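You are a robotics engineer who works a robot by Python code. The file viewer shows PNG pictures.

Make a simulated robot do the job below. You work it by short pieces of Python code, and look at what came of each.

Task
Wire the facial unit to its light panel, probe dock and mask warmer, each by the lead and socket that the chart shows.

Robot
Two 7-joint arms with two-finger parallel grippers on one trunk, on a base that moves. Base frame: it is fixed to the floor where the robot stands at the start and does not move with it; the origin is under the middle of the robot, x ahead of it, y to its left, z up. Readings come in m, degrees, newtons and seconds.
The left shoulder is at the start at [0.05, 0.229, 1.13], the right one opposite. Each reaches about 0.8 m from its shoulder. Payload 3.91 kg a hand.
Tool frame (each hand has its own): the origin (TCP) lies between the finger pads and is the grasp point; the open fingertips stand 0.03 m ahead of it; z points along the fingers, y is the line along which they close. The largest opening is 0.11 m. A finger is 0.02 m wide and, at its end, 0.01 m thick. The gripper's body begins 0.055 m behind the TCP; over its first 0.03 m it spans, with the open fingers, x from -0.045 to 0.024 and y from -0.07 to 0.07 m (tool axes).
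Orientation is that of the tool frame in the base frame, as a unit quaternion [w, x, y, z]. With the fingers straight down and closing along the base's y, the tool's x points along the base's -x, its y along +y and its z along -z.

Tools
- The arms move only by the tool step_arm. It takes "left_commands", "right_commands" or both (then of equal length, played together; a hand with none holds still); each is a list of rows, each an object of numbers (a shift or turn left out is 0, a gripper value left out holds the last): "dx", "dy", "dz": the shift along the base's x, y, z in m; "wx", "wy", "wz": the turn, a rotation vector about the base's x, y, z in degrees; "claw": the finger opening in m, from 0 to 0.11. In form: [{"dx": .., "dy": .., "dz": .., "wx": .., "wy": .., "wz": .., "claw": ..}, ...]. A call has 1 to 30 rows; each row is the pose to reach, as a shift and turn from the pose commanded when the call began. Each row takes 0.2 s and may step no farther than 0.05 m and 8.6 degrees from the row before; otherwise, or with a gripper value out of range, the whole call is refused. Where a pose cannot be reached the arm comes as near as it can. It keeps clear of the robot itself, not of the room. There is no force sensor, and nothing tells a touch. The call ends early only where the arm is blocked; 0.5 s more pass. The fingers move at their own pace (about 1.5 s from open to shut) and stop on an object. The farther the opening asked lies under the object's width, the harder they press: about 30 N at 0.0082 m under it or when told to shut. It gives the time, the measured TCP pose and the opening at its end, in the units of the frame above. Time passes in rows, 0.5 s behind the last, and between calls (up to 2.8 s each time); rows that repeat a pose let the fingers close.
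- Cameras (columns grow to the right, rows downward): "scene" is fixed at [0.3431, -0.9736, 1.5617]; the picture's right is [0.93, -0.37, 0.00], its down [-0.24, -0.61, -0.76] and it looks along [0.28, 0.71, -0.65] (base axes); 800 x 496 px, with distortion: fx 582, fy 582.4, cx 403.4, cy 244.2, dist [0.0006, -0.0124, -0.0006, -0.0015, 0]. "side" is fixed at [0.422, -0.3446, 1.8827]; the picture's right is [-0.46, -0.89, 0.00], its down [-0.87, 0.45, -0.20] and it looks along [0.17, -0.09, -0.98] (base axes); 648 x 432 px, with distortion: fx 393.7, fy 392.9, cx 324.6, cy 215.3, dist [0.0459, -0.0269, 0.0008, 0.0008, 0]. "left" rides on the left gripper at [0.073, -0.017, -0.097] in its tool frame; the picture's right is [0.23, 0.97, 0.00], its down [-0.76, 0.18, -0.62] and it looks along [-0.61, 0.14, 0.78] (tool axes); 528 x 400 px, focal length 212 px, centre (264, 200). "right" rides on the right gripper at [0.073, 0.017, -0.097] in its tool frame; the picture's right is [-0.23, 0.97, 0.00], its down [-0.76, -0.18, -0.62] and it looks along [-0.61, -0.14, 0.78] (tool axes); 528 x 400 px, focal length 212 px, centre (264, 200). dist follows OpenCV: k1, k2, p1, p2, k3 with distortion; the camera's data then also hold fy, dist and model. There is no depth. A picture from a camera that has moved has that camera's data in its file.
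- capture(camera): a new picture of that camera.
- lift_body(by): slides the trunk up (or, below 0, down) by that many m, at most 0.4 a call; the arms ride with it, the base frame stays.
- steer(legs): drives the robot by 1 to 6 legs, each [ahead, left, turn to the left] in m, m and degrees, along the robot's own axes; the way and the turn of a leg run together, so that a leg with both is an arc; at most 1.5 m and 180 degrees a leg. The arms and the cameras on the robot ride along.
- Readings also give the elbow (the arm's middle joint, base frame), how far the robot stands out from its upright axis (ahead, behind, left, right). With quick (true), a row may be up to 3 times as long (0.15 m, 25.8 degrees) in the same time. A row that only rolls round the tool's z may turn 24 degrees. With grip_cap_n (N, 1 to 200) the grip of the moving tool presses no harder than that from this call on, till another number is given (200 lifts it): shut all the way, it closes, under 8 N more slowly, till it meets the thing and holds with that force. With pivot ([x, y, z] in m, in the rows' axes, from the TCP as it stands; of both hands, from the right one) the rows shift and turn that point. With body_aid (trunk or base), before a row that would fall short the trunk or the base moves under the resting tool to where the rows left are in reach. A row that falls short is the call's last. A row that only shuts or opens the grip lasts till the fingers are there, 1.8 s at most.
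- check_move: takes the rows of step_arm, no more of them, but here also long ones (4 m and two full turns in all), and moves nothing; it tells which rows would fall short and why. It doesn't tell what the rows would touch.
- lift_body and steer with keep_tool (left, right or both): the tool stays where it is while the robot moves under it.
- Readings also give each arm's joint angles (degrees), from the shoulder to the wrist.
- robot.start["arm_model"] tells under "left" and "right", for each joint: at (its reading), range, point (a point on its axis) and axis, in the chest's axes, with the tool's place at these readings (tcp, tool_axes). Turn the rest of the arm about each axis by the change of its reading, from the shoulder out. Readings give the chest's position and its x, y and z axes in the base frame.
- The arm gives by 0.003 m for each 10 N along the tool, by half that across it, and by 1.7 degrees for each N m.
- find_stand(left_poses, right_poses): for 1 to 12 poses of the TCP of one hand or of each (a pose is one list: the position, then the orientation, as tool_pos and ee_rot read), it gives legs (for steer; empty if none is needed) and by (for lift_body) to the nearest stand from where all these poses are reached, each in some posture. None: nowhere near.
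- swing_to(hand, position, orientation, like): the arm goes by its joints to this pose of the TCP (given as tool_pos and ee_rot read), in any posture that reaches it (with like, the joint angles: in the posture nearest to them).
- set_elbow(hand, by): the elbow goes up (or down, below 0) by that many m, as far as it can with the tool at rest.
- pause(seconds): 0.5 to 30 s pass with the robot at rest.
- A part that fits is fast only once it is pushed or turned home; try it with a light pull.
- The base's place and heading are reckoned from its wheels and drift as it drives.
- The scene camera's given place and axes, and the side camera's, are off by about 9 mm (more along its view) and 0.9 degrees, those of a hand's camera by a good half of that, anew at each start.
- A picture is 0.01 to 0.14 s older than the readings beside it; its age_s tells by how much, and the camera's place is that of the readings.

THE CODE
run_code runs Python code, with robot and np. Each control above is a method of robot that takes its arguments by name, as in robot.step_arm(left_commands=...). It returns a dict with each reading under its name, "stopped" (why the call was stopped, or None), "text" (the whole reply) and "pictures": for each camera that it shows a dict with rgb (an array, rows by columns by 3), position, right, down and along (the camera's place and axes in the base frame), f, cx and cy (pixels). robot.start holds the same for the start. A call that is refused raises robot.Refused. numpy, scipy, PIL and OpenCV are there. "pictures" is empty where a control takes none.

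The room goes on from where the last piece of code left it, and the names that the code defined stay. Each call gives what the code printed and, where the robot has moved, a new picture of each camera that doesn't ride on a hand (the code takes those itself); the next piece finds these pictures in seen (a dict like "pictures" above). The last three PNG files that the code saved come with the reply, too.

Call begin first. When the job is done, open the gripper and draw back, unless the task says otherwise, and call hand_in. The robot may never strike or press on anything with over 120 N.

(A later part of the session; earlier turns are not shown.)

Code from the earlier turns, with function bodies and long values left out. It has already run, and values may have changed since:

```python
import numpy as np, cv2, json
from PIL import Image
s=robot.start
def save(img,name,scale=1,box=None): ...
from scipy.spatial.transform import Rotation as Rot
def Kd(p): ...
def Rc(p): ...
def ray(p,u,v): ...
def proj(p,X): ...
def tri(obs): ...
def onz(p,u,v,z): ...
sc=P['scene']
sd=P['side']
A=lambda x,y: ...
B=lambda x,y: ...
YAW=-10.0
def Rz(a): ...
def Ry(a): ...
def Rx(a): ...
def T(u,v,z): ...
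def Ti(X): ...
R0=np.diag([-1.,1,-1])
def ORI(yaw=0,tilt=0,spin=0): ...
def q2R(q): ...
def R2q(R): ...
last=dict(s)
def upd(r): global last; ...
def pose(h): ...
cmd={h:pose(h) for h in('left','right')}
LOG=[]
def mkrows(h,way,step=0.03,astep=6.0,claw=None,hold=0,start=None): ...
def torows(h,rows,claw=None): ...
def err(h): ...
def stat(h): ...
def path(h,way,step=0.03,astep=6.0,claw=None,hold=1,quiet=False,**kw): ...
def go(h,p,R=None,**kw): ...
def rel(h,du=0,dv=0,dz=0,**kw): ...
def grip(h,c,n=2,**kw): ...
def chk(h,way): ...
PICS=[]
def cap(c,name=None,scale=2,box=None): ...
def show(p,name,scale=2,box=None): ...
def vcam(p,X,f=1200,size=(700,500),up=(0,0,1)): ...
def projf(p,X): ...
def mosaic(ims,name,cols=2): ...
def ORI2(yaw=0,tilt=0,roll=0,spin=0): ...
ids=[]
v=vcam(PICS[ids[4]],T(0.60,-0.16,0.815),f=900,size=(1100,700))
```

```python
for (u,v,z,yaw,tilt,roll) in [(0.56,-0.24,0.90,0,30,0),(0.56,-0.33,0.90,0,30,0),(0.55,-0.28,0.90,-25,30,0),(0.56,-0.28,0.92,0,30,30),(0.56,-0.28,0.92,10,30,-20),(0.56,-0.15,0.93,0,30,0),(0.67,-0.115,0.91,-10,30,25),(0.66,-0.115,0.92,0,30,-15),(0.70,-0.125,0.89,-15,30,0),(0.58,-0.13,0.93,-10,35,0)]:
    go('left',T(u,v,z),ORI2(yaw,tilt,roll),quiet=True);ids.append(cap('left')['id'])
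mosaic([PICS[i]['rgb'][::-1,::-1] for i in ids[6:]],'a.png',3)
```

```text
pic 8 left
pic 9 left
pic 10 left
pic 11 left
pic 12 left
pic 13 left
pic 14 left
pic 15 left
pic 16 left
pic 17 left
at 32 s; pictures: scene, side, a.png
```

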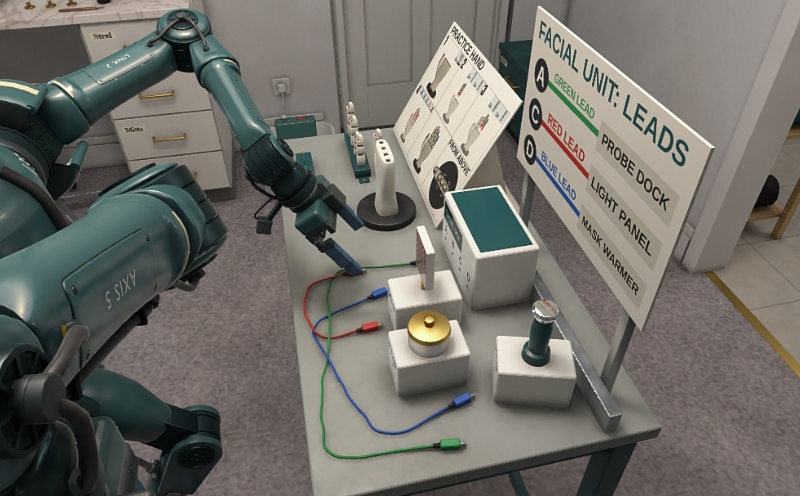

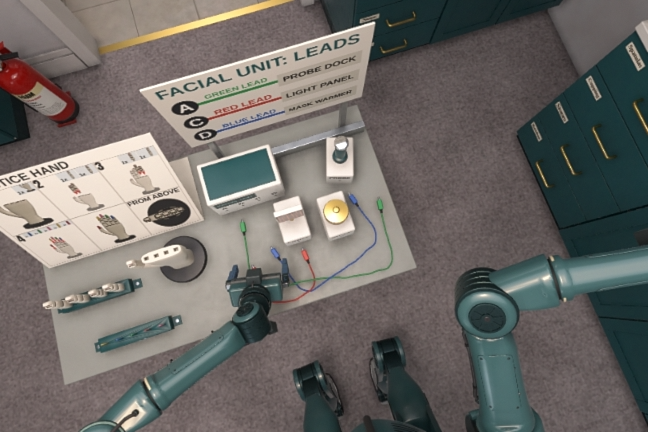

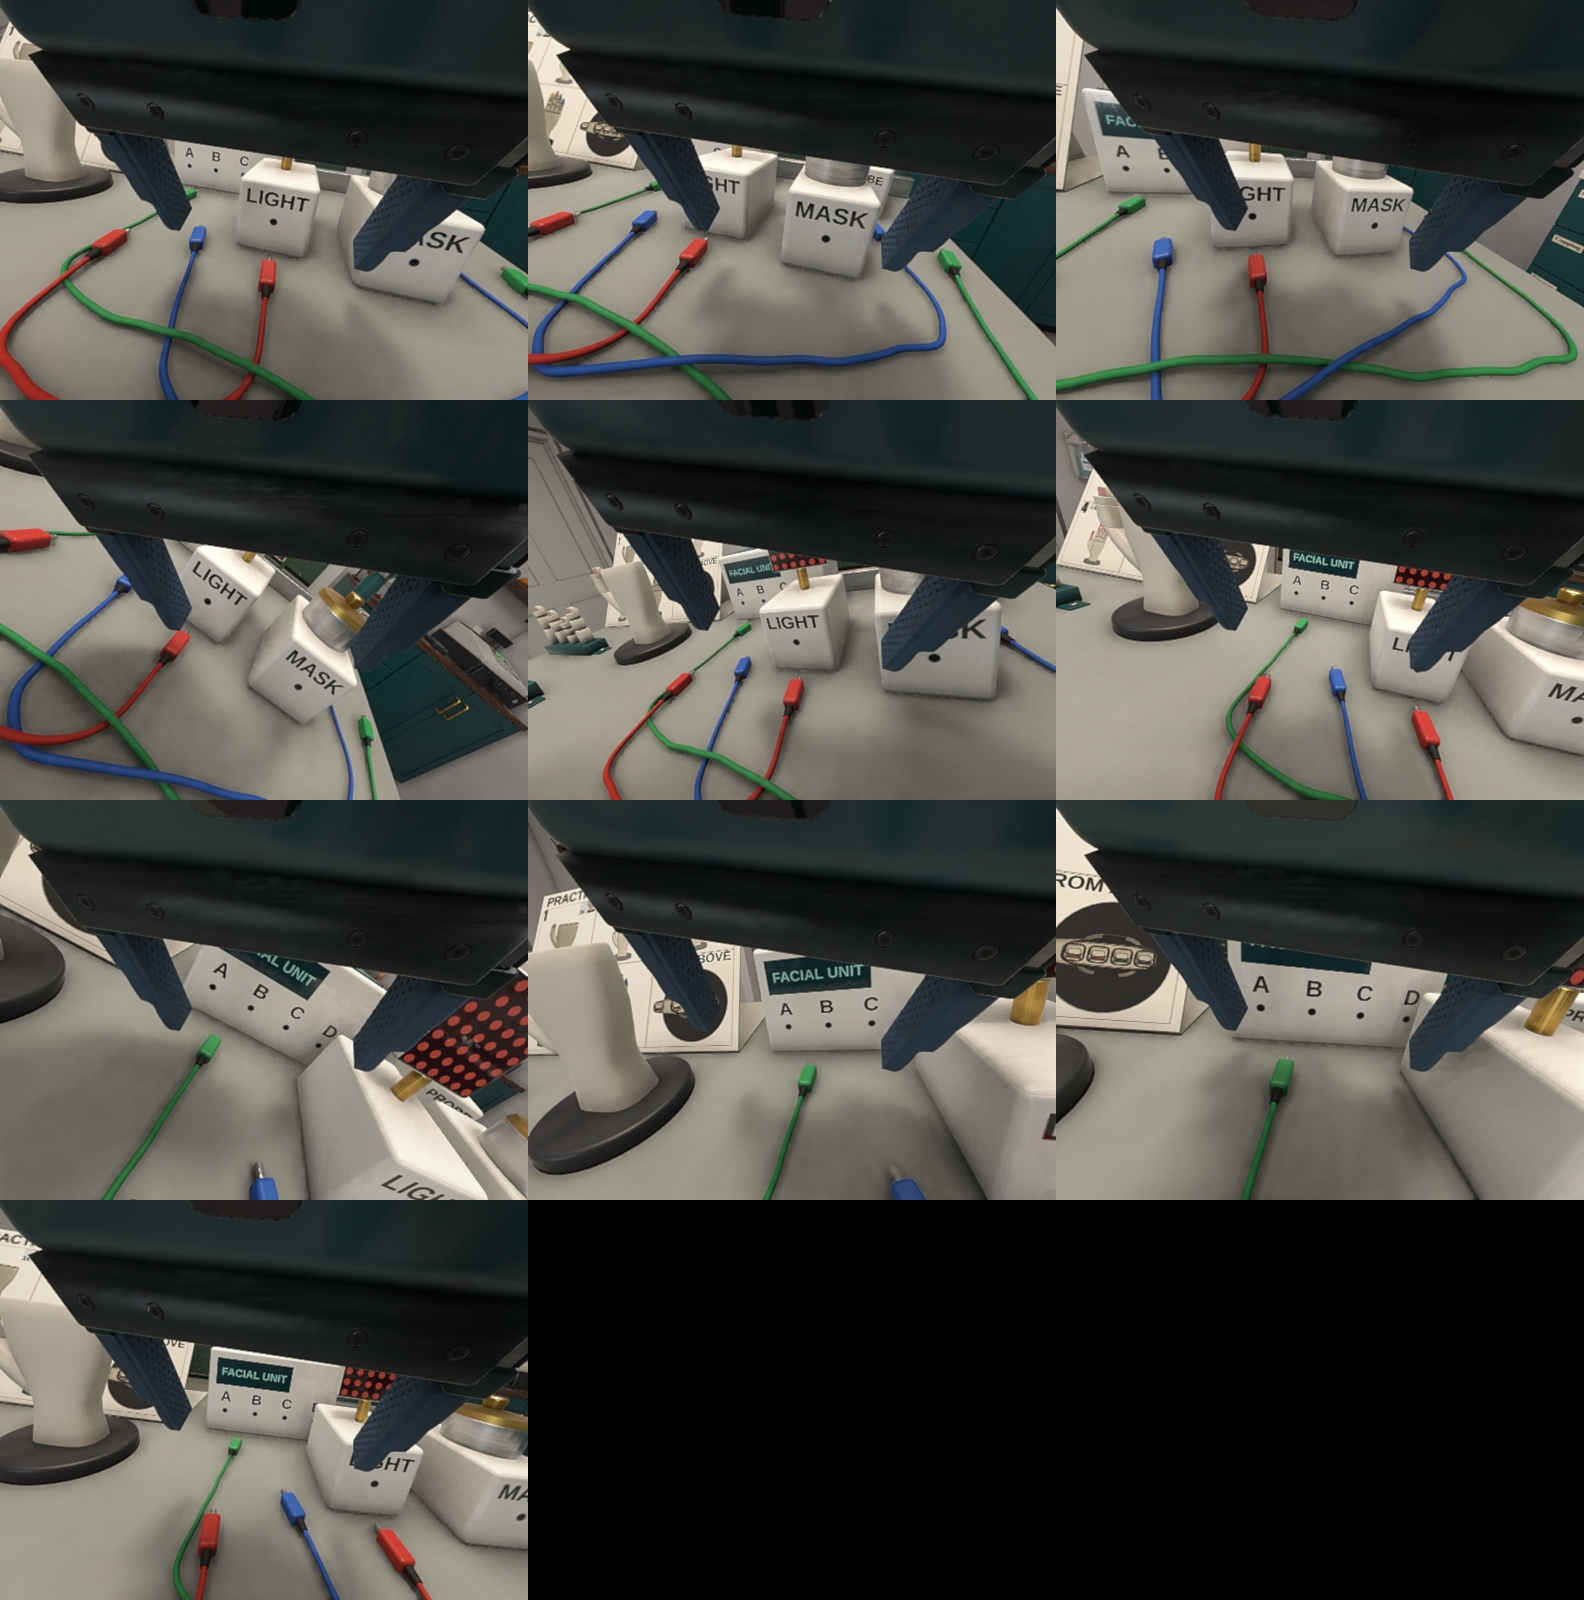

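```python
from scipy.optimize import least_squares
from scipy import ndimage as ndi
def dot(p,u,v,rad):
    g=p['rgb'].astype(float).mean(2)
    for it in range(4):
        r=int(np.ceil(rad))+3;x0,y0=int(round(u)),int(round(v))
        if x0-r<0 or y0-r<0 or x0+r>=g.shape[1] or y0+r>=g.shape[0]: return None
        P_=g[y0-r:y0+r+1,x0-r:x0+r+1];yy,xx=np.mgrid[y0-r:y0+r+1,x0-r:x0+r+1]
        d=np.hypot(xx-u,yy-v);ring=(d>rad+1)&(d<=rad+3)
        bg=np.median(P_[ring]);lo=P_[d<=rad].min()
        w=np.clip((bg-P_)/(bg-lo+1e-6),0,1);w=np.clip((w-0.2)/0.5,0,1)*(d<=rad+1)
        if w.sum()==0: return None
        u,v=(w*xx).sum()/w.sum(),(w*yy).sum()/w.sum()
    return u,v,bg-lo,np.std(P_[ring]),w.sum()
man={2:dict(A=(252,209),B=(291,216),C=(332,224)),3:dict(A=(242,210),B=(292,220),C=(346,230)),4:dict(A=(217,205),B=(258,205),C=(296,205),D=(330,205),L=(470,290)),
5:dict(A=(185,151),L=(377,192)),7:dict(A=(295,170),B=(322,176),C=(353,184),L=(414,260)),
8:dict(A=(189,166),B=(216,170),L=(273,222),M=(414,262)),9:dict(M=(298,238)),10:dict(A=(67,168),L=(196,216),M=(319,226)),11:dict(L=(207,201),M=(298,287)),
12:dict(A=(214,203),B=(236,201),L=(268,242),M=(406,258)),13:dict(A=(240,193),B=(267,197),C=(296,203),M=(521,320)),14:dict(A=(212,187),B=(251,208),C=(286,227),D=(318,245)),
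15:dict(A=(260,227),B=(300,225),C=(343,223)),16:dict(A=(204,208),B=(256,212),C=(304,215),D=(350,219)),17:dict(A=(225,210),B=(254,214),C=(284,218),L=(374,284)),}
man={i:{k:(527-x,399-y) for k,(x,y) in d.items()} for i,d in man.items()}
man[1]=dict(A=(283,212),B=(253.5,207),C=(222.5,202),L=(153.5,100));man[0]=dict(A=(339,232),B=(317.5,229),L=(280,154),M=(203.5,123))
X0={k:tri([(PICS[i],*d[k]) for i,d in man.items() if k in d])[0] for k in 'ABCDLM'}
print({k:Ti(v) for k,v in X0.items()})
OBS=[]
for i,d in man.items():
    for k,(u,v) in d.items():
        p=PICS[i];z=((X0[k]-p['position'])@Rc(p))[2];rad=max(2.5,0.0036*212.5/z*1.15)
        o=dot(p,u,v,rad)
        if o is None: continue
        if o[3]>0.15*o[2]: print('skip',i,k,np.round(o,1));continue
        OBS.append((i,k,o[0],o[1]))
def mount_of(p):
    t,R=p['tool'];return R.T@(p['position']-t),R.T@Rc(p)
ms=[mount_of(p) for p in PICS];print(np.mean([m[0] for m in ms],0),np.std([m[0] for m in ms],0))
MN={'left':(np.mean([m[0] for m in ms],0),Rot.from_matrix([m[1] for m in ms]).mean().as_matrix())}
def camfrom(tool,M,f=212.5):
    t,R=tool;Rcam=R@M[1];return dict(position=t+R@M[0],right=Rcam[:,0],down=Rcam[:,1],along=Rcam[:,2],f=f,cx=264.,cy=200.)
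def pert(Pz,x): return Pz[0]+x[:3],Rot.from_rotvec(x[3:6]).as_matrix()@Pz[1]
def ba(OBS,X0,src='tool',sp=0.0006,sr=0.12,spx=0.2,fitc=True,verbose=True):
    I=sorted({o[0] for o in OBS});Ks=sorted({o[1] for o in OBS});H=sorted({PICS[i]['cam'] for i in I})
    nH=len(H)*9
    def un(x):
        M={h:pert(MN[h],x[9*j:9*j+6]) for j,h in enumerate(H)};C={h:x[9*j+6:9*j+9] for j,h in enumerate(H)}
        X={k:x[nH+3*j:nH+3*j+3] for j,k in enumerate(Ks)};E=x[nH+3*len(Ks):].reshape(-1,6)
        cams={}
        for j,i in enumerate(I):
            h=PICS[i]['cam'];c=camfrom(pert(PICS[i][src],E[j]),M[h]);c['f']+=C[h][0];c['cx']+=C[h][1];c['cy']+=C[h][2];cams[i]=c
        return M,C,X,E,cams
    def res(x):
        M,C,X,E,cams=un(x);r=[]
        for i,k,u,v in OBS: r+=list((projf(cams[i],X[k])[0]-[u,v])/spx)
        r+=list((E[:,:3]/sp).ravel())+list((E[:,3:]/np.radians(sr)).ravel())
        for j in range(len(H)): r+=list(x[9*j:9*j+3]/0.004)+list(x[9*j+3:9*j+6]/np.radians(0.5))+list((x[9*j+6:9*j+9]-[0,-.5,-.5])/np.array([0.2,.3,.3]))
        return np.array(r)
    x0=np.concatenate([np.zeros(nH)]+[X0[k] for k in Ks]+[np.zeros(6*len(I))])
    so=least_squares(res,x0,x_scale='jac',loss='soft_l1',f_scale=2);M,C,X,E,cams=un(so.x)
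    cov=np.linalg.inv(so.jac.T@so.jac);sdv=np.sqrt(np.diag(cov))
    if verbose:
        print(src,'cost',so.cost,'px rms',np.std(so.fun[:2*len(OBS)])*spx,'E mm',E[:,:3].std(0)*1e3,'deg',np.degrees(E[:,3:].std(0)))
        for j,h in enumerate(H): print(h,'mount d mm',so.x[9*j:9*j+3]*1e3,'+-',sdv[9*j:9*j+3]*1e3,'deg',np.degrees(so.x[9*j+3:9*j+6]),'+-',np.degrees(sdv[9*j+3:9*j+6]),C[h])
        for j,k in enumerate(Ks): print(k,Ti(X[k]),sdv[nH+3*j:nH+3*j+3]*1e3)
    return M,C,X,E,cams
for src in('tool','cmd'): out=ba(OBS,X0,src)
```

```text
{'A': array([ 0.7609, -0.08  ,  0.8537]), 'B': array([ 0.7634, -0.1259,  0.8529]), 'C': array([ 0.7666, -0.1727,  0.8516]), 'D': array([ 0.775 , -0.224 ,  0.8486]), 'L': array([ 0.624 , -0.241 ,  0.8545]), 'M': array([ 0.6032, -0.3547,  0.8546])}
skip 12 B [291.9 198.4 136.3  27.9   8. ]
skip 12 M [121.2 141.5 121.7  31.   76.3]
skip 0 M [203.4 123.   77.7  12.6   8.1]
[ 0.0731 -0.0167 -0.0976] [0.0007 0.0007 0.0009]
tool cost 19.914285152408613 px rms 0.04427531852258984 E mm [0.2434 0.5146 0.4594] deg [0.0411 0.0405 0.0394]
left mount d mm [-5.8851  3.4697  5.197 ] +- [0.91   0.8219 0.8591] deg [ 0.3469 -0.5637  0.149 ] +- [0.1315 0.152  0.1189] [ 0.0545 -0.6072 -0.6037]
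A [ 0.7681 -0.0794  0.8558] [0.9676 0.7204 0.943 ]
B [ 0.7686 -0.1243  0.8558] [0.8943 0.7276 0.8942]
C [ 0.7692 -0.1693  0.8557] [0.9023 0.7604 0.8791]
D [ 0.7691 -0.2141  0.8558] [3.1796 3.0272 1.8635]
L [ 0.6315 -0.2389  0.8559] [0.7836 0.6822 0.8091]
M [ 0.6095 -0.3511  0.8566] [1.343  1.0927 1.1428]
cmd cost 28.846727180976654 px rms 0.05638804129263049 E mm [0.5014 0.5079 0.5169] deg [0.0362 0.0628 0.0764]
left mount d mm [-4.2095  4.2799  2.8567] +- [0.9132 0.8333 0.8528] deg [ 0.3567 -0.4768  0.236 ] +- [0.135  0.1517 0.121 ] [-0.0386 -0.4171 -0.4945]
A [ 0.7669 -0.0786  0.8564] [0.9872 0.7136 0.9558]
B [ 0.7671 -0.1239  0.8564] [0.9073 0.7235 0.9028]
C [ 0.7674 -0.1691  0.8563] [0.9139 0.7606 0.8871]
D [ 0.7681 -0.2146  0.8559] [3.2519 3.096  1.8943]
L [ 0.6292 -0.2388  0.8564] [0.7922 0.6832 0.8197]
M [ 0.608  -0.3518  0.8565] [1.3397 1.0842 1.1424]
at 32 s; pictures: none, as the robot has not moved
```

```python
def toolfromcam(p):
    M=MN[p['cam']];R=Rc(p)@M[1].T;return p['position']-R@M[0],R
for p in PICS:
    p['tc']=toolfromcam(p)
    p['avg']=((p['tc'][0]+p['tool'][0])/2,Rot.from_matrix([p['tc'][1],p['tool'][1]]).mean().as_matrix())
    print(p['id'],'tool-cmd',np.round(Ti(p['tool'][0]-p['cmd'][0])*1e3,1),'cam-cmd',np.round(Ti(p['tc'][0]-p['cmd'][0])*1e3,1),np.round(Ti(Rot.from_matrix(p['tool'][1]@p['cmd'][1].T).as_rotvec(degrees=True)),2),np.round(Ti(Rot.from_matrix(p['tc'][1]@p['cmd'][1].T).as_rotvec(degrees=True)),2))
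for src in('tc','avg'): out=ba(OBS,X0,src)
```

```text
0 tool-cmd [1.3 0.8 1.5] cam-cmd [1.3 0.6 0.4] [ 0.  -0.  -0.1] [ 0.01  0.05 -0.15]
1 tool-cmd [ 0.6 -0.3 -0.9] cam-cmd [ 1.4  0.2 -1.6] [-0.07  0.23 -0.19] [-0.15  0.3  -0.18]
2 tool-cmd [ 1.2 -0.4 -1.2] cam-cmd [ 0.7 -0.3 -2.2] [-0.02  0.08  0.01] [-0.04 -0.04  0.02]
3 tool-cmd [0.8 1.1 0.3] cam-cmd [0.  1.3 0.3] [-0.21  0.21  0.09] [-0.11  0.26  0.06]
4 tool-cmd [1.6 0.1 1.3] cam-cmd [1.6 0.4 1.3] [ 0.13 -0.04 -0.15] [ 0.04 -0.06 -0.24]
5 tool-cmd [0.6 0.  1.4] cam-cmd [ 0.6  0.9 -0.3] [0.02 0.2  0.18] [0.14 0.11 0.1 ]
6 tool-cmd [ 0.6  1.2 -0.1] cam-cmd [0.5 0.4 1.1] [-0.02  0.23  0.13] [0.01 0.18 0.03]
7 tool-cmd [ 0.7 -0.9  0.9] cam-cmd [-0.4 -0.5  1. ] [-0.22  0.02 -0.06] [-0.18 -0.04 -0.06]
8 tool-cmd [ 0.1 -0.5 -0.4] cam-cmd [ 0.2 -0.1  0.6] [-0.06  0.11  0.01] [-0.1   0.12 -0.03]
9 tool-cmd [ 0.2  1.5 -1.6] cam-cmd [ 0.8  1.  -1.2] [-0.03  0.08 -0.11] [ 0.02  0.26 -0.03]
10 tool-cmd [0.6 2.1 1.5] cam-cmd [0.4 1.7 0.7] [ 0.15  0.07 -0.15] [-0.02 -0.02 -0.11]
11 tool-cmd [0.6 1.6 0.4] cam-cmd [ 0.3  0.7 -0.6] [-0.07  0.38 -0.04] [-0.15  0.36 -0.05]
12 tool-cmd [-0.8  0.8 -0.2] cam-cmd [-0.7  1.3  0.5] [-0.05  0.07  0.24] [-0.02  0.16  0.35]
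13 tool-cmd [-1.  -3.4 -1.3] cam-cmd [-1.  -1.4 -0.5] [-0.17  0.1  -0.02] [-0.2   0.17  0.09]
14 tool-cmd [ 0.9  0.8 -1. ] cam-cmd [0.7 0.1 0.3] [-0.3   0.07  0.1 ] [-0.29  0.11  0.1 ]
15 tool-cmd [-0.6  1.2 -0.2] cam-cmd [-0.1 -0.1 -0.6] [ 0.03 -0.08  0.25] [-0.03 -0.18  0.08]
16 tool-cmd [ 0.3  0.9 -0.9] cam-cmd [-0.1  0.9  0.9] [-0.1   0.19 -0.03] [-0.07  0.19  0.13]
17 tool-cmd [-1.6 -0.6 -0.1] cam-cmd [-0.9 -1.4  0.2] [ 0.04  0.01 -0.04] [-0.    0.01 -0.06]
tc cost 17.357576353554563 px rms 0.04387845538896919 E mm [0.312  0.3277 0.5064] deg [0.0329 0.035  0.0379]
left mount d mm [-5.2372  2.9984  4.2323] +- [0.9023 0.8249 0.83  ] deg [ 0.2676 -0.6617  0.1642] +- [0.1295 0.1501 0.1168] [-0.011  -0.5336 -0.596 ]
A [ 0.767  -0.0796  0.857 ] [0.9521 0.716  0.9152]
B [ 0.7675 -0.1245  0.857 ] [0.883  0.7239 0.8691]
C [ 0.7679 -0.1694  0.8569] [0.8913 0.7571 0.8548]
D [ 0.7692 -0.215   0.8565] [3.0248 2.8736 1.7825]
L [ 0.6307 -0.2391  0.8565] [0.7762 0.6888 0.7932]
M [ 0.6092 -0.3517  0.857 ] [1.3245 1.0739 1.1098]
avg cost 12.398228303480943 px rms 0.03841837101509514 E mm [0.2295 0.2862 0.3653] deg [0.0284 0.0336 0.0267]
left mount d mm [-5.5514  3.2004  4.6292] +- [0.8893 0.8062 0.8282] deg [ 0.303  -0.6141  0.1462] +- [0.1291 0.1492 0.1164] [ 0.0209 -0.5718 -0.5998]
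A [ 0.7674 -0.0795  0.8565] [0.9414 0.7003 0.9115]
B [ 0.7679 -0.1244  0.8565] [0.8728 0.7082 0.8639]
C [ 0.7685 -0.1693  0.8564] [0.8813 0.7424 0.8492]
D [ 0.7691 -0.2145  0.8562] [3.0858 2.9346 1.8112]
L [ 0.6311 -0.239   0.8563] [0.7673 0.6698 0.7842]
M [ 0.6093 -0.3514  0.8569] [1.3229 1.0722 1.1089]
at 32 s; pictures: none, as the robot has not moved
```

```python
_cap=cap
def cap(c,name=None,scale=2,box=None,quiet=False):
    r=upd(robot.capture(camera=c));p=r['pictures'][c]
    p['cam']=c;p['id']=len(PICS);p['tools']={h:pose(h) for h in cmd};p['cmds']=dict(cmd);p['read']={k:v for k,v in last.items() if k!='text'}
    if c in cmd:
        p['tool']=pose(c);p['cmd']=cmd[c];p['gap']=last[c+'_finger_gap']
        p['tc']=toolfromcam(p);p['avg']=((p['tc'][0]+p['tool'][0])/2,Rot.from_matrix([p['tc'][1],p['tool'][1]]).mean().as_matrix())
    PICS.append(p)
    if name: save(p['rgb'][::-1,::-1] if c in cmd else p['rgb'],name,scale,box)
    if not quiet: print('pic',p['id'],c)
    return p
Sy=np.diag([1,-1,1.]);MN['right']=(Sy@MN['left'][0],Sy@MN['left'][1]@np.diag([-1,1,1.]))
print(MN)
path('left',[(T(0.52,-0.10,1.05),ORI2(0,25)),(T(0.50,0.12,1.10),ORI2(0,20))])
path('right',[(T(0.50,-0.55,1.10),ORI2(0,15)),(T(0.66,-0.48,1.0),ORI2(0,20))])
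cap('right','a.png')
go('right',T(0.69,-0.485,0.93),ORI2(0,20))
cap('right','b.png')
```

```text
{'left': (array([ 0.0731, -0.0167, -0.0976]), array([[ 0.2273, -0.7616, -0.6069],
       [ 0.9738,  0.1778,  0.1417],
       [-0.    , -0.6232,  0.7821]])), 'right': (array([ 0.0731,  0.0167, -0.0976]), array([[-0.2273, -0.7616, -0.6069],
       [ 0.9738, -0.1778, -0.1417],
       [ 0.    , -0.6232,  0.7821]]))}
left uvz [0.4989 0.1215 1.0991] err mm [-1.1  1.5 -0.9] deg [ 0.18 -0.1  -0.22] gap 0.1101 q [129.8, 78.4, -106.3, 109.6, -85.4, 91.6, -149.3] elb [0.188 0.258 1.176] chz 1.1297
PROBLEM clock: 38.2
left_tool_pos: [0.5124, 0.0328, 1.0989]
left_ee_rot: [0.174, 0.087, 0.981, -0.013]
left_finger_gap: 0.1101
left_joint angles: [129.6, 78.4, -106.4, 109.8, -85.5, 91.4, -149.2]
left_elbow: [0.2267, 0.222, 1.1763]
right_tool_pos: [0.3433, -0.6922, 1.138]
right_ee_rot: [0.085, 0.089, 0.992, -0.008]
right_finger_gap: 0.1098
right_joint angles: [167.0, -11.6, 146.3, 109.3, 25.3, 59.6, 138.0]
right_elbow: [0.1247, -0.4772, 1.4229]
right hand out of reach, approached as far as the arm can: row 7 (row 7: the arm would meet the robot's body; short by 0.032 m and 2.0 degrees)
right joints allow a turn about the tool's z of: [0.0, -310.0]
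trunk travel left (down, up): [-0.351, 0.152]
robot x, y, heading: [0.0231, -0.2779, -10.1]
stands out: [0.452, 0.295, 0.591, 0.421]
chest position: [0.0195, -0.2779, 1.1311]
chest axes: [[0.9843, -0.1766, 0.0], [0.1766, 0.9843, 0.0002], [-0.0001, -0.0002, 1.0]]
right uvz [ 0.4583 -0.6221  1.138 ] err mm [0. 0. 0.] deg [0. 0. 0.] gap 0.1098 q [167.0, -11.6, 146.3, 109.3, 25.3, 59.6, 138.0] elb [ 0.206 -0.448  1.423] chz 1.1311
Traceback (most recent call last):
  File "code11", line 16, in <module>
    path('right',[(T(0.50,-0.55,1.10),ORI2(0,15)),(T(0.66,-0.48,1.0),ORI2(0,20))])
    ~~~~^^^^^^^^^^^^^^^^^^^^^^^^^^^^^^^^^^^^^^^^^^^^^^^^^^^^^^^^^^^^^^^^^^^^^^^^^^
  File "code5", line 38, in path
    print('PROBLEM',r['text']);cmd[h]=pose(h);stat(h);raise RuntimeError('move failed')
                                                      ^^^^^^^^^^^^^^^^^^^^^^^^^^^^^^^^^
RuntimeError: move failed
at 38 s; pictures: scene, side
```

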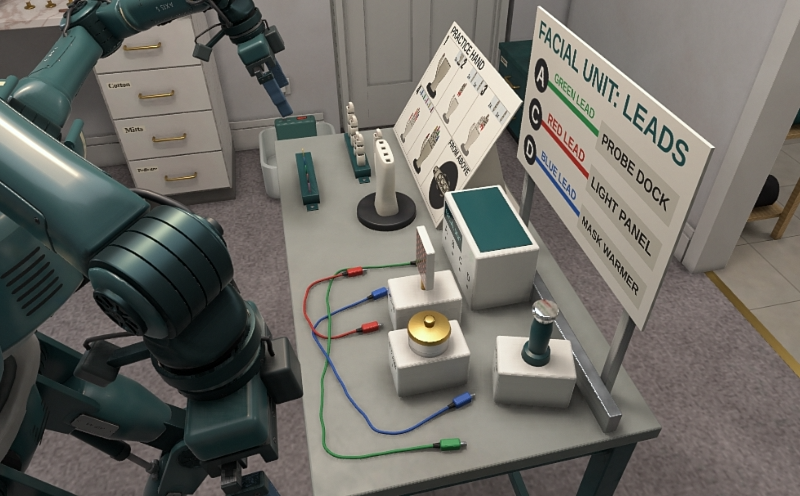

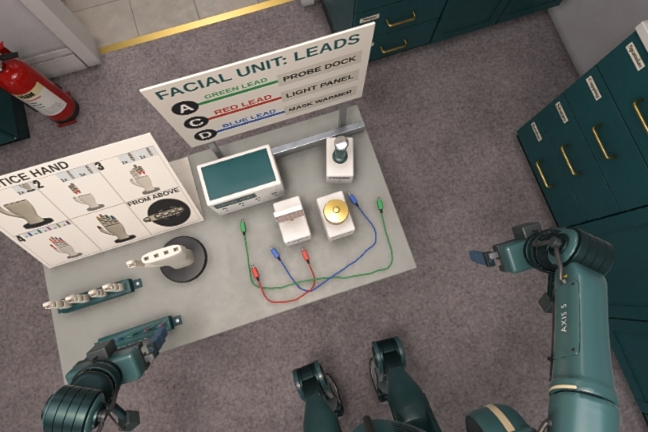

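```python
def swing(h,p,R,like=None):
    kw={} if like is None else dict(like=list(map(float,like)))
    r=upd(robot.swing_to(hand=h,position=[float(a) for a in p],orientation=R2q(R),**kw));cmd[h]=(np.array(p,float),R);stat(h);return r
swing('right',T(0.48,-0.58,1.15),ORI2(0,15),[115,45,100,105,85,90,125])
chk('right',[(T(0.66,-0.48,1.0),ORI2(0,20)),(T(0.69,-0.485,0.93),ORI2(0,20))])
```

```text
Traceback (most recent call last):
  File "code12", line 5, in <module>
    swing('right',T(0.48,-0.58,1.15),ORI2(0,15),[115,45,100,105,85,90,125])
    ~~~~~^^^^^^^^^^^^^^^^^^^^^^^^^^^^^^^^^^^^^^^^^^^^^^^^^^^^^^^^^^^^^^^^^^
  File "code12", line 4, in swing
    r=upd(robot.swing_to(hand=h,position=[float(a) for a in p],orientation=R2q(R),**kw));cmd[h]=(np.array(p,float),R);stat(h);return r
          ~~~~~~~~~~~~~~^^^^^^^^^^^^^^^^^^^^^^^^^^^^^^^^^^^^^^^^^^^^^^^^^^^^^^^^^^^^^^^
Refused: it found no way there; nothing moved
at 38 s; pictures: scene, side
```

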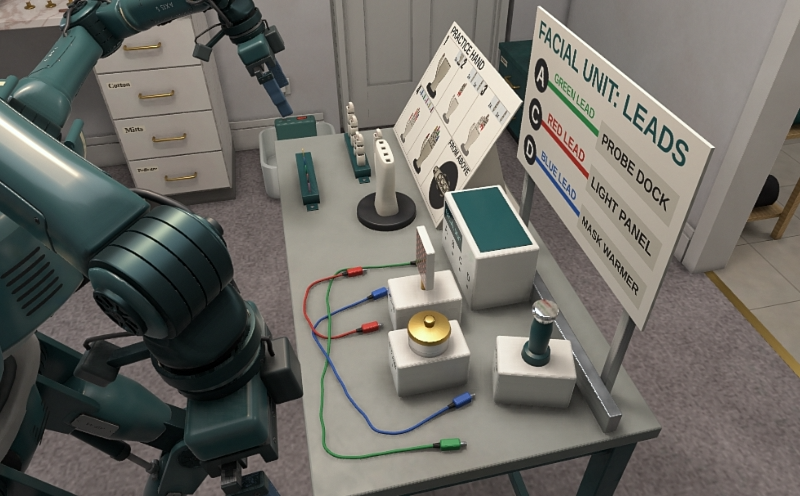

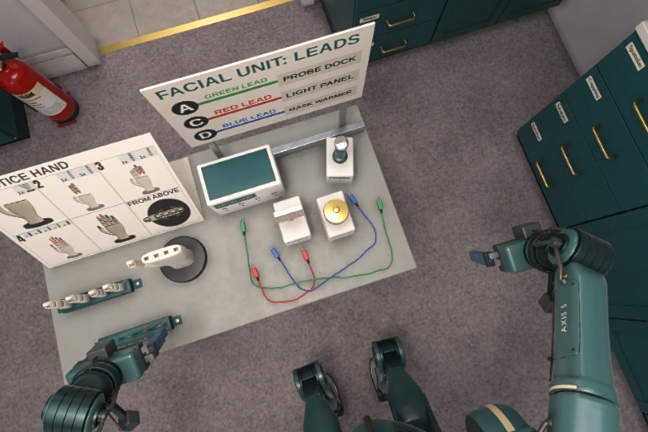

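```python
r=upd(robot.set_elbow(hand='right',by=-0.15));print(r['text']);stat('right')
```

```text
clock: 38.6
left_tool_pos: [0.5124, 0.033, 1.0988]
left_ee_rot: [0.174, 0.087, 0.981, -0.014]
left_finger_gap: 0.1101
left_joint angles: [129.6, 78.4, -106.4, 109.8, -85.5, 91.4, -149.2]
left_elbow: [0.2267, 0.222, 1.1763]
right_tool_pos: [0.3432, -0.6922, 1.1383]
right_ee_rot: [0.086, 0.089, 0.992, -0.008]
right_finger_gap: 0.1098
right_joint angles: [167.0, -11.5, 146.3, 109.2, 25.3, 59.6, 137.9]
right_elbow: [0.1198, -0.4761, 1.426]
right hand out of reach, approached as far as the arm can: row 1
trunk travel left (down, up): [-0.351, 0.152]
robot x, y, heading: [0.0231, -0.2779, -10.1]
stands out: [0.452, 0.295, 0.592, 0.422]
chest position: [0.0195, -0.2777, 1.1311]
chest axes: [[0.9843, -0.1766, 0.0], [0.1766, 0.9843, 0.0], [0.0, 0.0, 1.0]]
right uvz [ 0.4582 -0.6221  1.1383] err mm [-0.1 -0.   0.3] deg [ 0.01 -0.11  0.  ] gap 0.1098 q [167.0, -11.5, 146.3, 109.2, 25.3, 59.6, 137.9] elb [ 0.201 -0.448  1.426] chz 1.1311
at 39 s; pictures: scene, side
```

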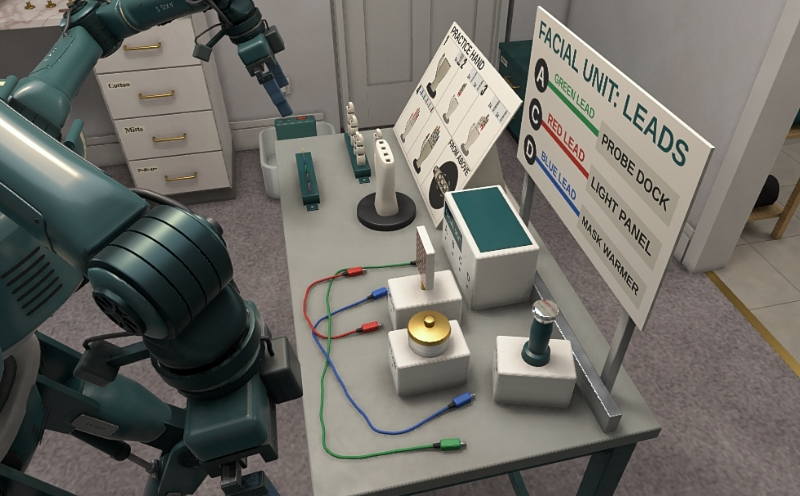

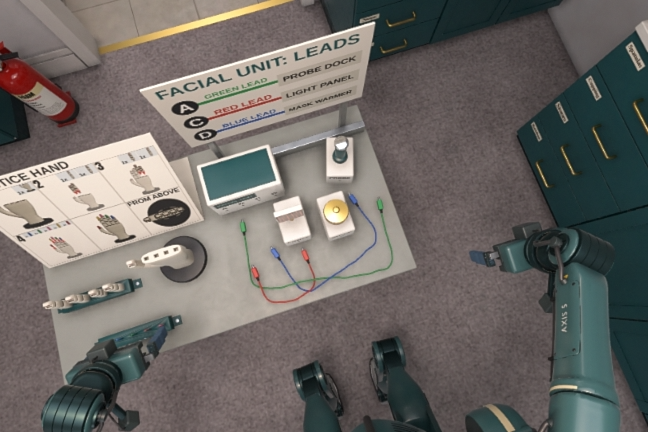

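```python
AM=s['arm_model']
def chest():
    return np.array(last['chest position']),np.array(last['chest axes']).T
print(chest()[1])
def fk(h,q,ch=None,full=False):
    m=AM[h];R=np.eye(3);t=np.zeros(3);pts=[]
    for j in range(7):
        a=np.array(m['axis'][j]);a=a/np.linalg.norm(a);c=np.array(m['point'][j]);pts.append(R@c+t)
        Rj=Rot.from_rotvec(a*np.radians(q[j]-m['at'][j])).as_matrix()
        t=t+R@(c-Rj@c);R=R@Rj
    cp,cR=chest() if ch is None else ch
    p=cp+cR@(R@np.array(m['tcp'])+t);Rt=cR@R@np.array(m['tool_axes']).T
    if full: return p,Rt,[cp+cR@x for x in pts]
    return p,Rt
for h in cmd:
    p,R=fk(h,last[h+'_joint angles']);print(p-pose(h)[0],Rot.from_matrix(R@pose(h)[1].T).as_rotvec(degrees=True))
def ik(h,p,R,q0,w=1e-3):
    rg=np.array(AM[h]['range'])
    def res(q):
        a,b=fk(h,q);return np.concatenate([(a-p)*1000,Rot.from_matrix(b@R.T).as_rotvec(degrees=True)*3,(q-q0)*w*10])
    so=least_squares(res,np.clip(q0,rg[:,0]+1,rg[:,1]-1),bounds=(rg[:,0],rg[:,1]));return so.x,np.linalg.norm(so.fun[:6])
qc=np.array(last['right_joint angles'])
for tgt in [(0.48,-0.58,1.15),(0.5,-0.72,1.15),(0.55,-0.7,1.1)]:
    q,e=ik('right',T(*tgt),ORI2(0,15),np.array([115,45,100,105,85,90,125.]));print(np.round(q),e)
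    print([np.round(Ti(fk('right',qc+(q-qc)*t)[0]),2).tolist() for t in (0.25,.5,.75)])
chk('right',[(T(0.50,-0.75,1.15),ORI2(0,10))])
```

```text
[[ 0.9843  0.1766  0.    ]
 [-0.1766  0.9843  0.    ]
 [ 0.      0.      1.    ]]
[-0.0007 -0.0005  0.0008] [-0.0114  0.1015 -0.114 ]
[ 0.0003 -0.0007  0.0008] [0.0603 0.0306 0.0131]
[164. -23. 144. 110.  40.  62. 133.] 0.006402252486759594
[[0.46, -0.61, 1.14], [0.47, -0.6, 1.14], [0.47, -0.59, 1.15]]
[123. -16.  93.  93.  72.  92. 103.] 0.001564826530875881
[[0.46, -0.66, 1.13], [0.46, -0.69, 1.13], [0.48, -0.71, 1.14]]
[118. -18.  98.  90.  78.  86. 109.] 0.0015283648392983593
[[0.47, -0.65, 1.12], [0.49, -0.68, 1.11], [0.52, -0.7, 1.1]]
every row is in reach
at 39 s; pictures: scene, side
```

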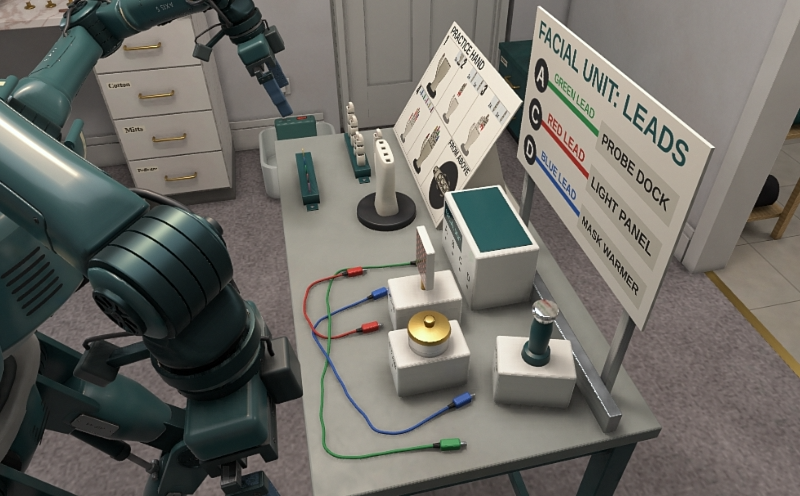

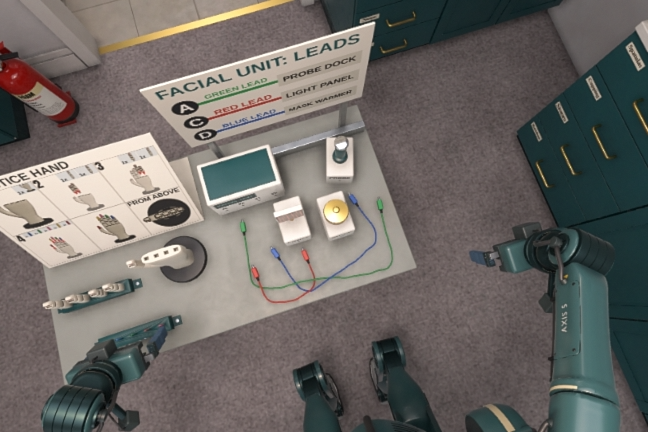

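```python
go('right',T(0.56,-0.78,1.15),ORI2(0,15))
for tgt in [(0.56,-0.70,1.15),(0.6,-0.78,1.2)]:
    q,e=ik('right',T(*tgt),ORI2(0,15),np.array([115,45,-100,105,-85,90,-125.]));print(np.round(q),e)
    qc=np.array(last['right_joint angles'])
    print([np.round(Ti(fk('right',qc+(q-qc)*t)[0]),2).tolist() for t in (0.25,.5,.75)])
    try:
        swing('right',T(*tgt),ORI2(0,15),q);break
    except robot.Refused as ex: print(ex)
```

```text
right uvz [ 0.5619 -0.7815  1.1519] err mm [ 1.9 -1.5  1.9] deg [ 0.12 -0.21  0.41] gap 0.1098 q [138.9, 5.6, 124.4, 68.3, 43.0, 74.4, 123.4] elb [ 0.328 -0.548  1.352] chz 1.1312
[ 122.   64.  -97.   82.  -84.   99. -162.] 0.0021656854682591997
[[0.12, -0.94, 1.28], [0.02, -0.65, 1.53], [0.38, -0.5, 1.5]]
it found no way there; nothing moved
[ 123.   57.  -95.   60.  -90.  101. -172.] 27.276382839610672
[[0.15, -0.95, 1.32], [0.06, -0.68, 1.58], [0.43, -0.53, 1.54]]
right uvz [ 0.5989 -0.7791  1.2015] err mm [-1.1  0.9  1.5] deg [0.22 0.14 0.31] gap 0.1098 q [129.3, 7.8, 110.8, 46.7, -123.5, -90.6, -50.5] elb [ 0.355 -0.561  1.318] chz 1.1313
at 47 s; pictures: scene, side
```

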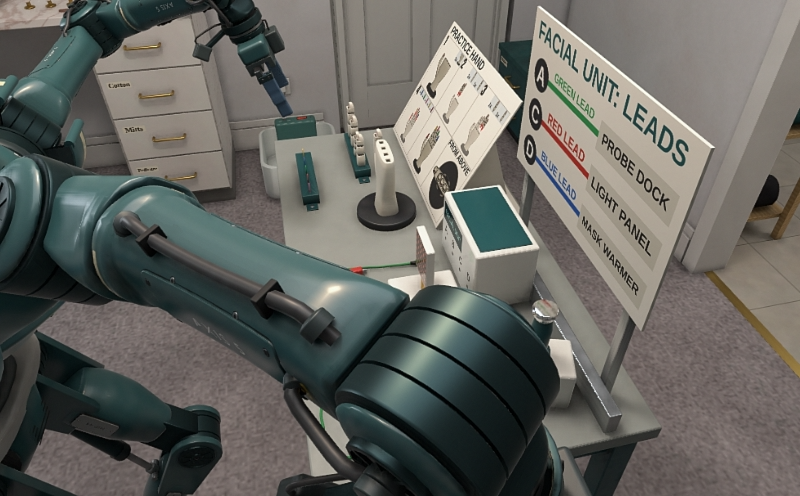

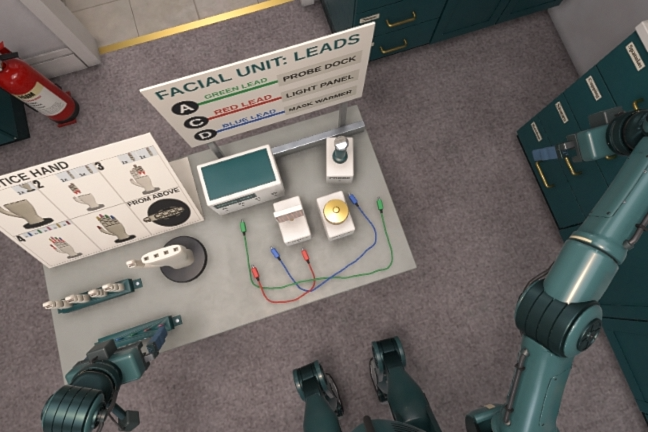

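```python
W=[np.array(last['right_joint angles']),np.array([108,20,55,45,-105,-55,-60.]),np.array([95,30,0,45,-90,25,-80.]),np.array([100,42,-50,60,-85,65,-105.]),np.array([112,55,-95,85,-85,92,-145.])]
for a,b in zip(W,W[1:]):
    for t in (0,.33,.66,1):
        p,R,pts=fk('right',a+(b-a)*t,full=True);print(np.round(Ti(p),2),np.round(Ti(R[:,2]),2),'elb',np.round(Ti(pts[3]),2),'wr',np.round(Ti(pts[5]),2))
    print()
```

```text
[ 0.6  -0.78  1.2 ] [ 0.26  0.   -0.97] elb [ 0.36 -0.56  1.32] wr [ 0.55 -0.78  1.38]
[ 0.57 -0.9   1.21] [ 0.24 -0.37 -0.9 ] elb [ 0.37 -0.58  1.29] wr [ 0.52 -0.83  1.38]
[ 0.53 -0.99  1.25] [ 0.14 -0.71 -0.69] elb [ 0.38 -0.6   1.26] wr [ 0.5  -0.85  1.38]
[ 0.5  -1.03  1.32] [ 0.03 -0.94 -0.34] elb [ 0.38 -0.62  1.23] wr [ 0.5  -0.85  1.39]

[ 0.5  -1.03  1.32] [ 0.03 -0.94 -0.34] elb [ 0.38 -0.62  1.23] wr [ 0.5  -0.85  1.39]
[ 0.53 -1.01  1.46] [ 0.13 -0.94  0.3 ] elb [ 0.38 -0.63  1.21] wr [ 0.5  -0.83  1.41]
[ 0.6  -0.91  1.55] [ 0.4  -0.55  0.73] elb [ 0.38 -0.64  1.19] wr [ 0.52 -0.8   1.41]
[ 0.69 -0.76  1.52] [0.71 0.04 0.71] elb [ 0.38 -0.66  1.17] wr [ 0.56 -0.77  1.39]

[ 0.69 -0.76  1.52] [0.71 0.04 0.71] elb [ 0.38 -0.66  1.17] wr [ 0.56 -0.77  1.39]
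[ 0.7  -0.67  1.51] [0.78 0.36 0.51] elb [ 0.37 -0.67  1.18] wr [ 0.55 -0.73  1.41]
[ 0.72 -0.59  1.44] [0.82 0.55 0.15] elb [ 0.36 -0.68  1.18] wr [ 0.56 -0.7   1.41]
[ 0.72 -0.56  1.33] [ 0.77  0.56 -0.3 ] elb [ 0.35 -0.7   1.19] wr [ 0.57 -0.67  1.39]

[ 0.72 -0.56  1.33] [ 0.77  0.56 -0.3 ] elb [ 0.35 -0.7   1.19] wr [ 0.57 -0.67  1.39]
[ 0.69 -0.55  1.26] [ 0.67  0.44 -0.6 ] elb [ 0.33 -0.71  1.19] wr [ 0.57 -0.64  1.37]
[ 0.66 -0.57  1.17] [ 0.49  0.24 -0.84] elb [ 0.32 -0.73  1.2 ] wr [ 0.56 -0.62  1.33]
[ 0.6  -0.61  1.09] [ 0.24  0.01 -0.97] elb [ 0.3  -0.74  1.2 ] wr [ 0.56 -0.61  1.28]
at 47 s; pictures: none, as the robot has not moved
```

```python
print('chart TR',Ti(tri([(sc,714,148),(sd,374,24)])[0]),'chart TL',Ti(tri([(sc,538,7),(sd,139,89)])[0]))
for q in W[1:]:
    p,R=fk('right',q)
    swing('right',p,R,q)
```

```text
chart TR [ 0.8932 -0.4877  1.2688] chart TL [ 0.8874 -0.0694  1.2668]
right uvz [ 0.5038 -1.0299  1.3237] err mm [-0.4  0.6  0.3] deg [0.22 0.1  0.05] gap 0.1098 q [117.5, 16.2, 75.9, 44.6, -132.6, -46.6, -54.1] elb [ 0.372 -0.604  1.266] chz 1.1308
right uvz [ 0.6949 -0.7597  1.5223] err mm [ 0.8  0.6 -0.3] deg [-0.02  0.21 -0.03] gap 0.1098 q [116.3, 5.5, 81.0, 45.7, -155.6, 53.4, -107.4] elb [ 0.391 -0.549  1.27 ] chz 1.1327
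right uvz [ 0.7175 -0.5601  1.3317] err mm [-0.5 -0.9  0. ] deg [ 0.2   0.1  -0.16] gap 0.1098 q [100.3, 41.7, -49.7, 59.4, -85.2, 65.3, -104.9] elb [ 0.355 -0.696  1.185] chz 1.1299
right uvz [ 0.6014 -0.6098  1.0934] err mm [ 0.1 -0.2  0.2] deg [-0.2   0.12 -0.09] gap 0.1098 q [109.4, 55.1, -91.5, 84.9, -86.7, 93.5, -144.9] elb [ 0.301 -0.741  1.194] chz 1.1314
at 58 s; pictures: scene, side
```

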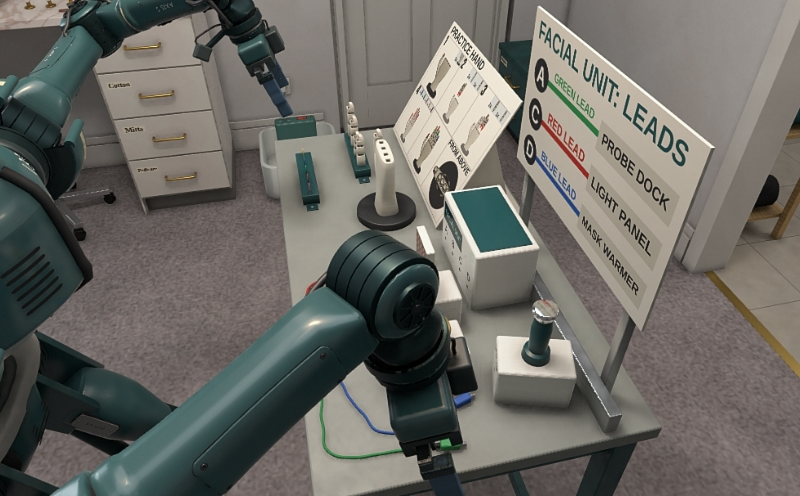

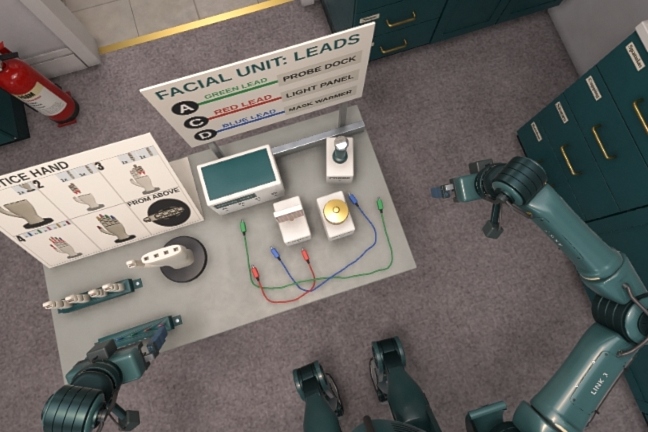

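```python
rid=[]
for (u,v,z,yaw,tilt,roll) in [(0.66,-0.48,1.0,0,20,0),(0.69,-0.49,0.92,10,22,0),(0.60,-0.49,0.91,25,28,0),(0.53,-0.42,0.91,15,30,0),(0.55,-0.33,0.90,0,30,0),(0.55,-0.29,0.92,0,30,-30),(0.55,-0.28,0.92,-10,30,20),(0.56,-0.24,0.90,25,25,0),(0.56,-0.16,0.92,0,30,0),(0.66,-0.12,0.92,0,28,0),(0.70,-0.12,0.90,-10,30,0),(0.58,-0.13,0.93,-10,35,0)]:
    go('right',T(u,v,z),ORI2(yaw,tilt,roll),quiet=True);rid.append(cap('right',quiet=True)['id'])
print(rid);stat('right')
mosaic([PICS[i]['rgb'][::-1,::-1] for i in rid],'a.png',3)
```

```text
PROBLEM clock: 73.6
left_tool_pos: [0.5124, 0.033, 1.1001]
left_ee_rot: [0.174, 0.088, 0.981, -0.014]
left_finger_gap: 0.1101
left_joint angles: [129.4, 78.6, -106.5, 110.0, -85.7, 91.1, -149.1]
left_elbow: [0.2274, 0.2219, 1.1796]
right_tool_pos: [0.6346, -0.2328, 0.9165]
right_ee_rot: [0.245, 0.096, 0.965, -0.024]
right_finger_gap: 0.1098
right_joint angles: [85.0, -23.6, -93.1, 33.0, -116.9, 71.3, -116.7]
right_elbow: [0.3245, -0.4187, 1.1077]
right hand out of reach, approached as far as the arm can: row 1 (row 1: joint 2 at its end (1 is at the shoulder); short by 0.018 m and 4.0 degrees)
right joints allow a turn about the tool's z of: [290.0, -50.0]
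trunk travel left (down, up): [-0.351, 0.152]
robot x, y, heading: [0.0231, -0.2779, -10.1]
stands out: [0.621, 0.295, 0.592, 0.295]
chest position: [0.0197, -0.2762, 1.1326]
chest axes: [[0.9843, -0.1765, 0.0], [0.1765, 0.9843, -0.0002], [0.0001, 0.0002, 1.0]]
right uvz [ 0.6654 -0.1191  0.9165] err mm [0. 0. 0.] deg [0. 0. 0.] gap 0.1098 q [85.0, -23.6, -93.1, 33.0, -116.9, 71.3, -116.7] elb [ 0.392 -0.356  1.108] chz 1.1326
Traceback (most recent call last):
  File "code18", line 4, in <module>
    go('right',T(u,v,z),ORI2(yaw,tilt,roll),quiet=True);rid.append(cap('right',quiet=True)['id'])
    ~~^^^^^^^^^^^^^^^^^^^^^^^^^^^^^^^^^^^^^^^^^^^^^^^^^
  File "code5", line 42, in go
    def go(h,p,R=None,**kw): return path(h,[(p,R)],**kw)
                                    ~~~~^^^^^^^^^^^^^^^^
  File "code5", line 38, in path
    print('PROBLEM',r['text']);cmd[h]=pose(h);stat(h);raise RuntimeError('move failed')
                                                      ^^^^^^^^^^^^^^^^^^^^^^^^^^^^^^^^^
RuntimeError: move failed
at 74 s; pictures: scene, side
```

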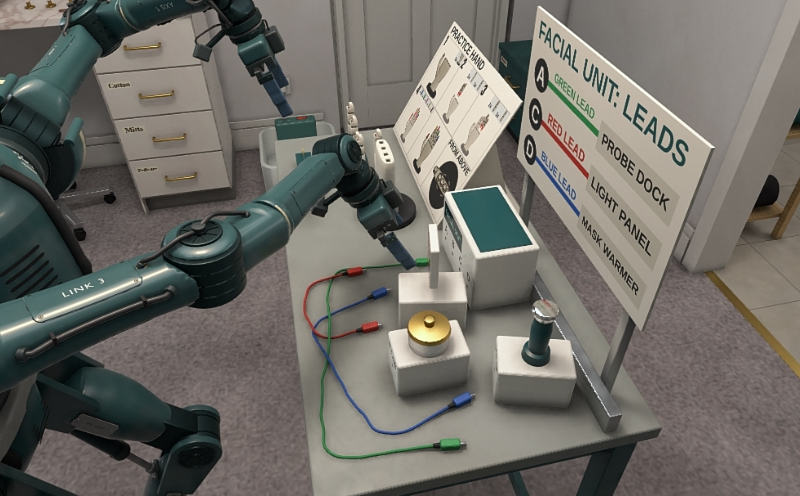

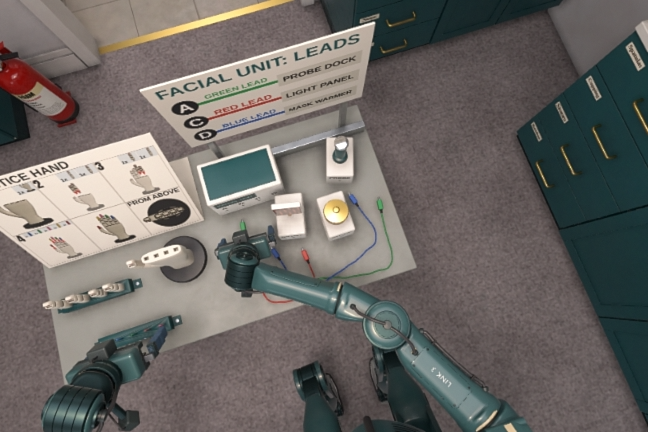

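```python
print(rid)
p=cap('right')
mosaic([PICS[i]['rgb'][::-1,::-1] for i in rid+[p['id']]],'a.png',3)
save(seen['scene']['rgb'],'b.png',4,(290,110,560,370))
save(seen['side']['rgb'],'c.png',5,(180,110,430,330))
```

```text
[18, 19, 20, 21, 22, 23, 24, 25, 26, 27]
pic 28 right
at 74 s; pictures: a.png, b.png, c.png
```

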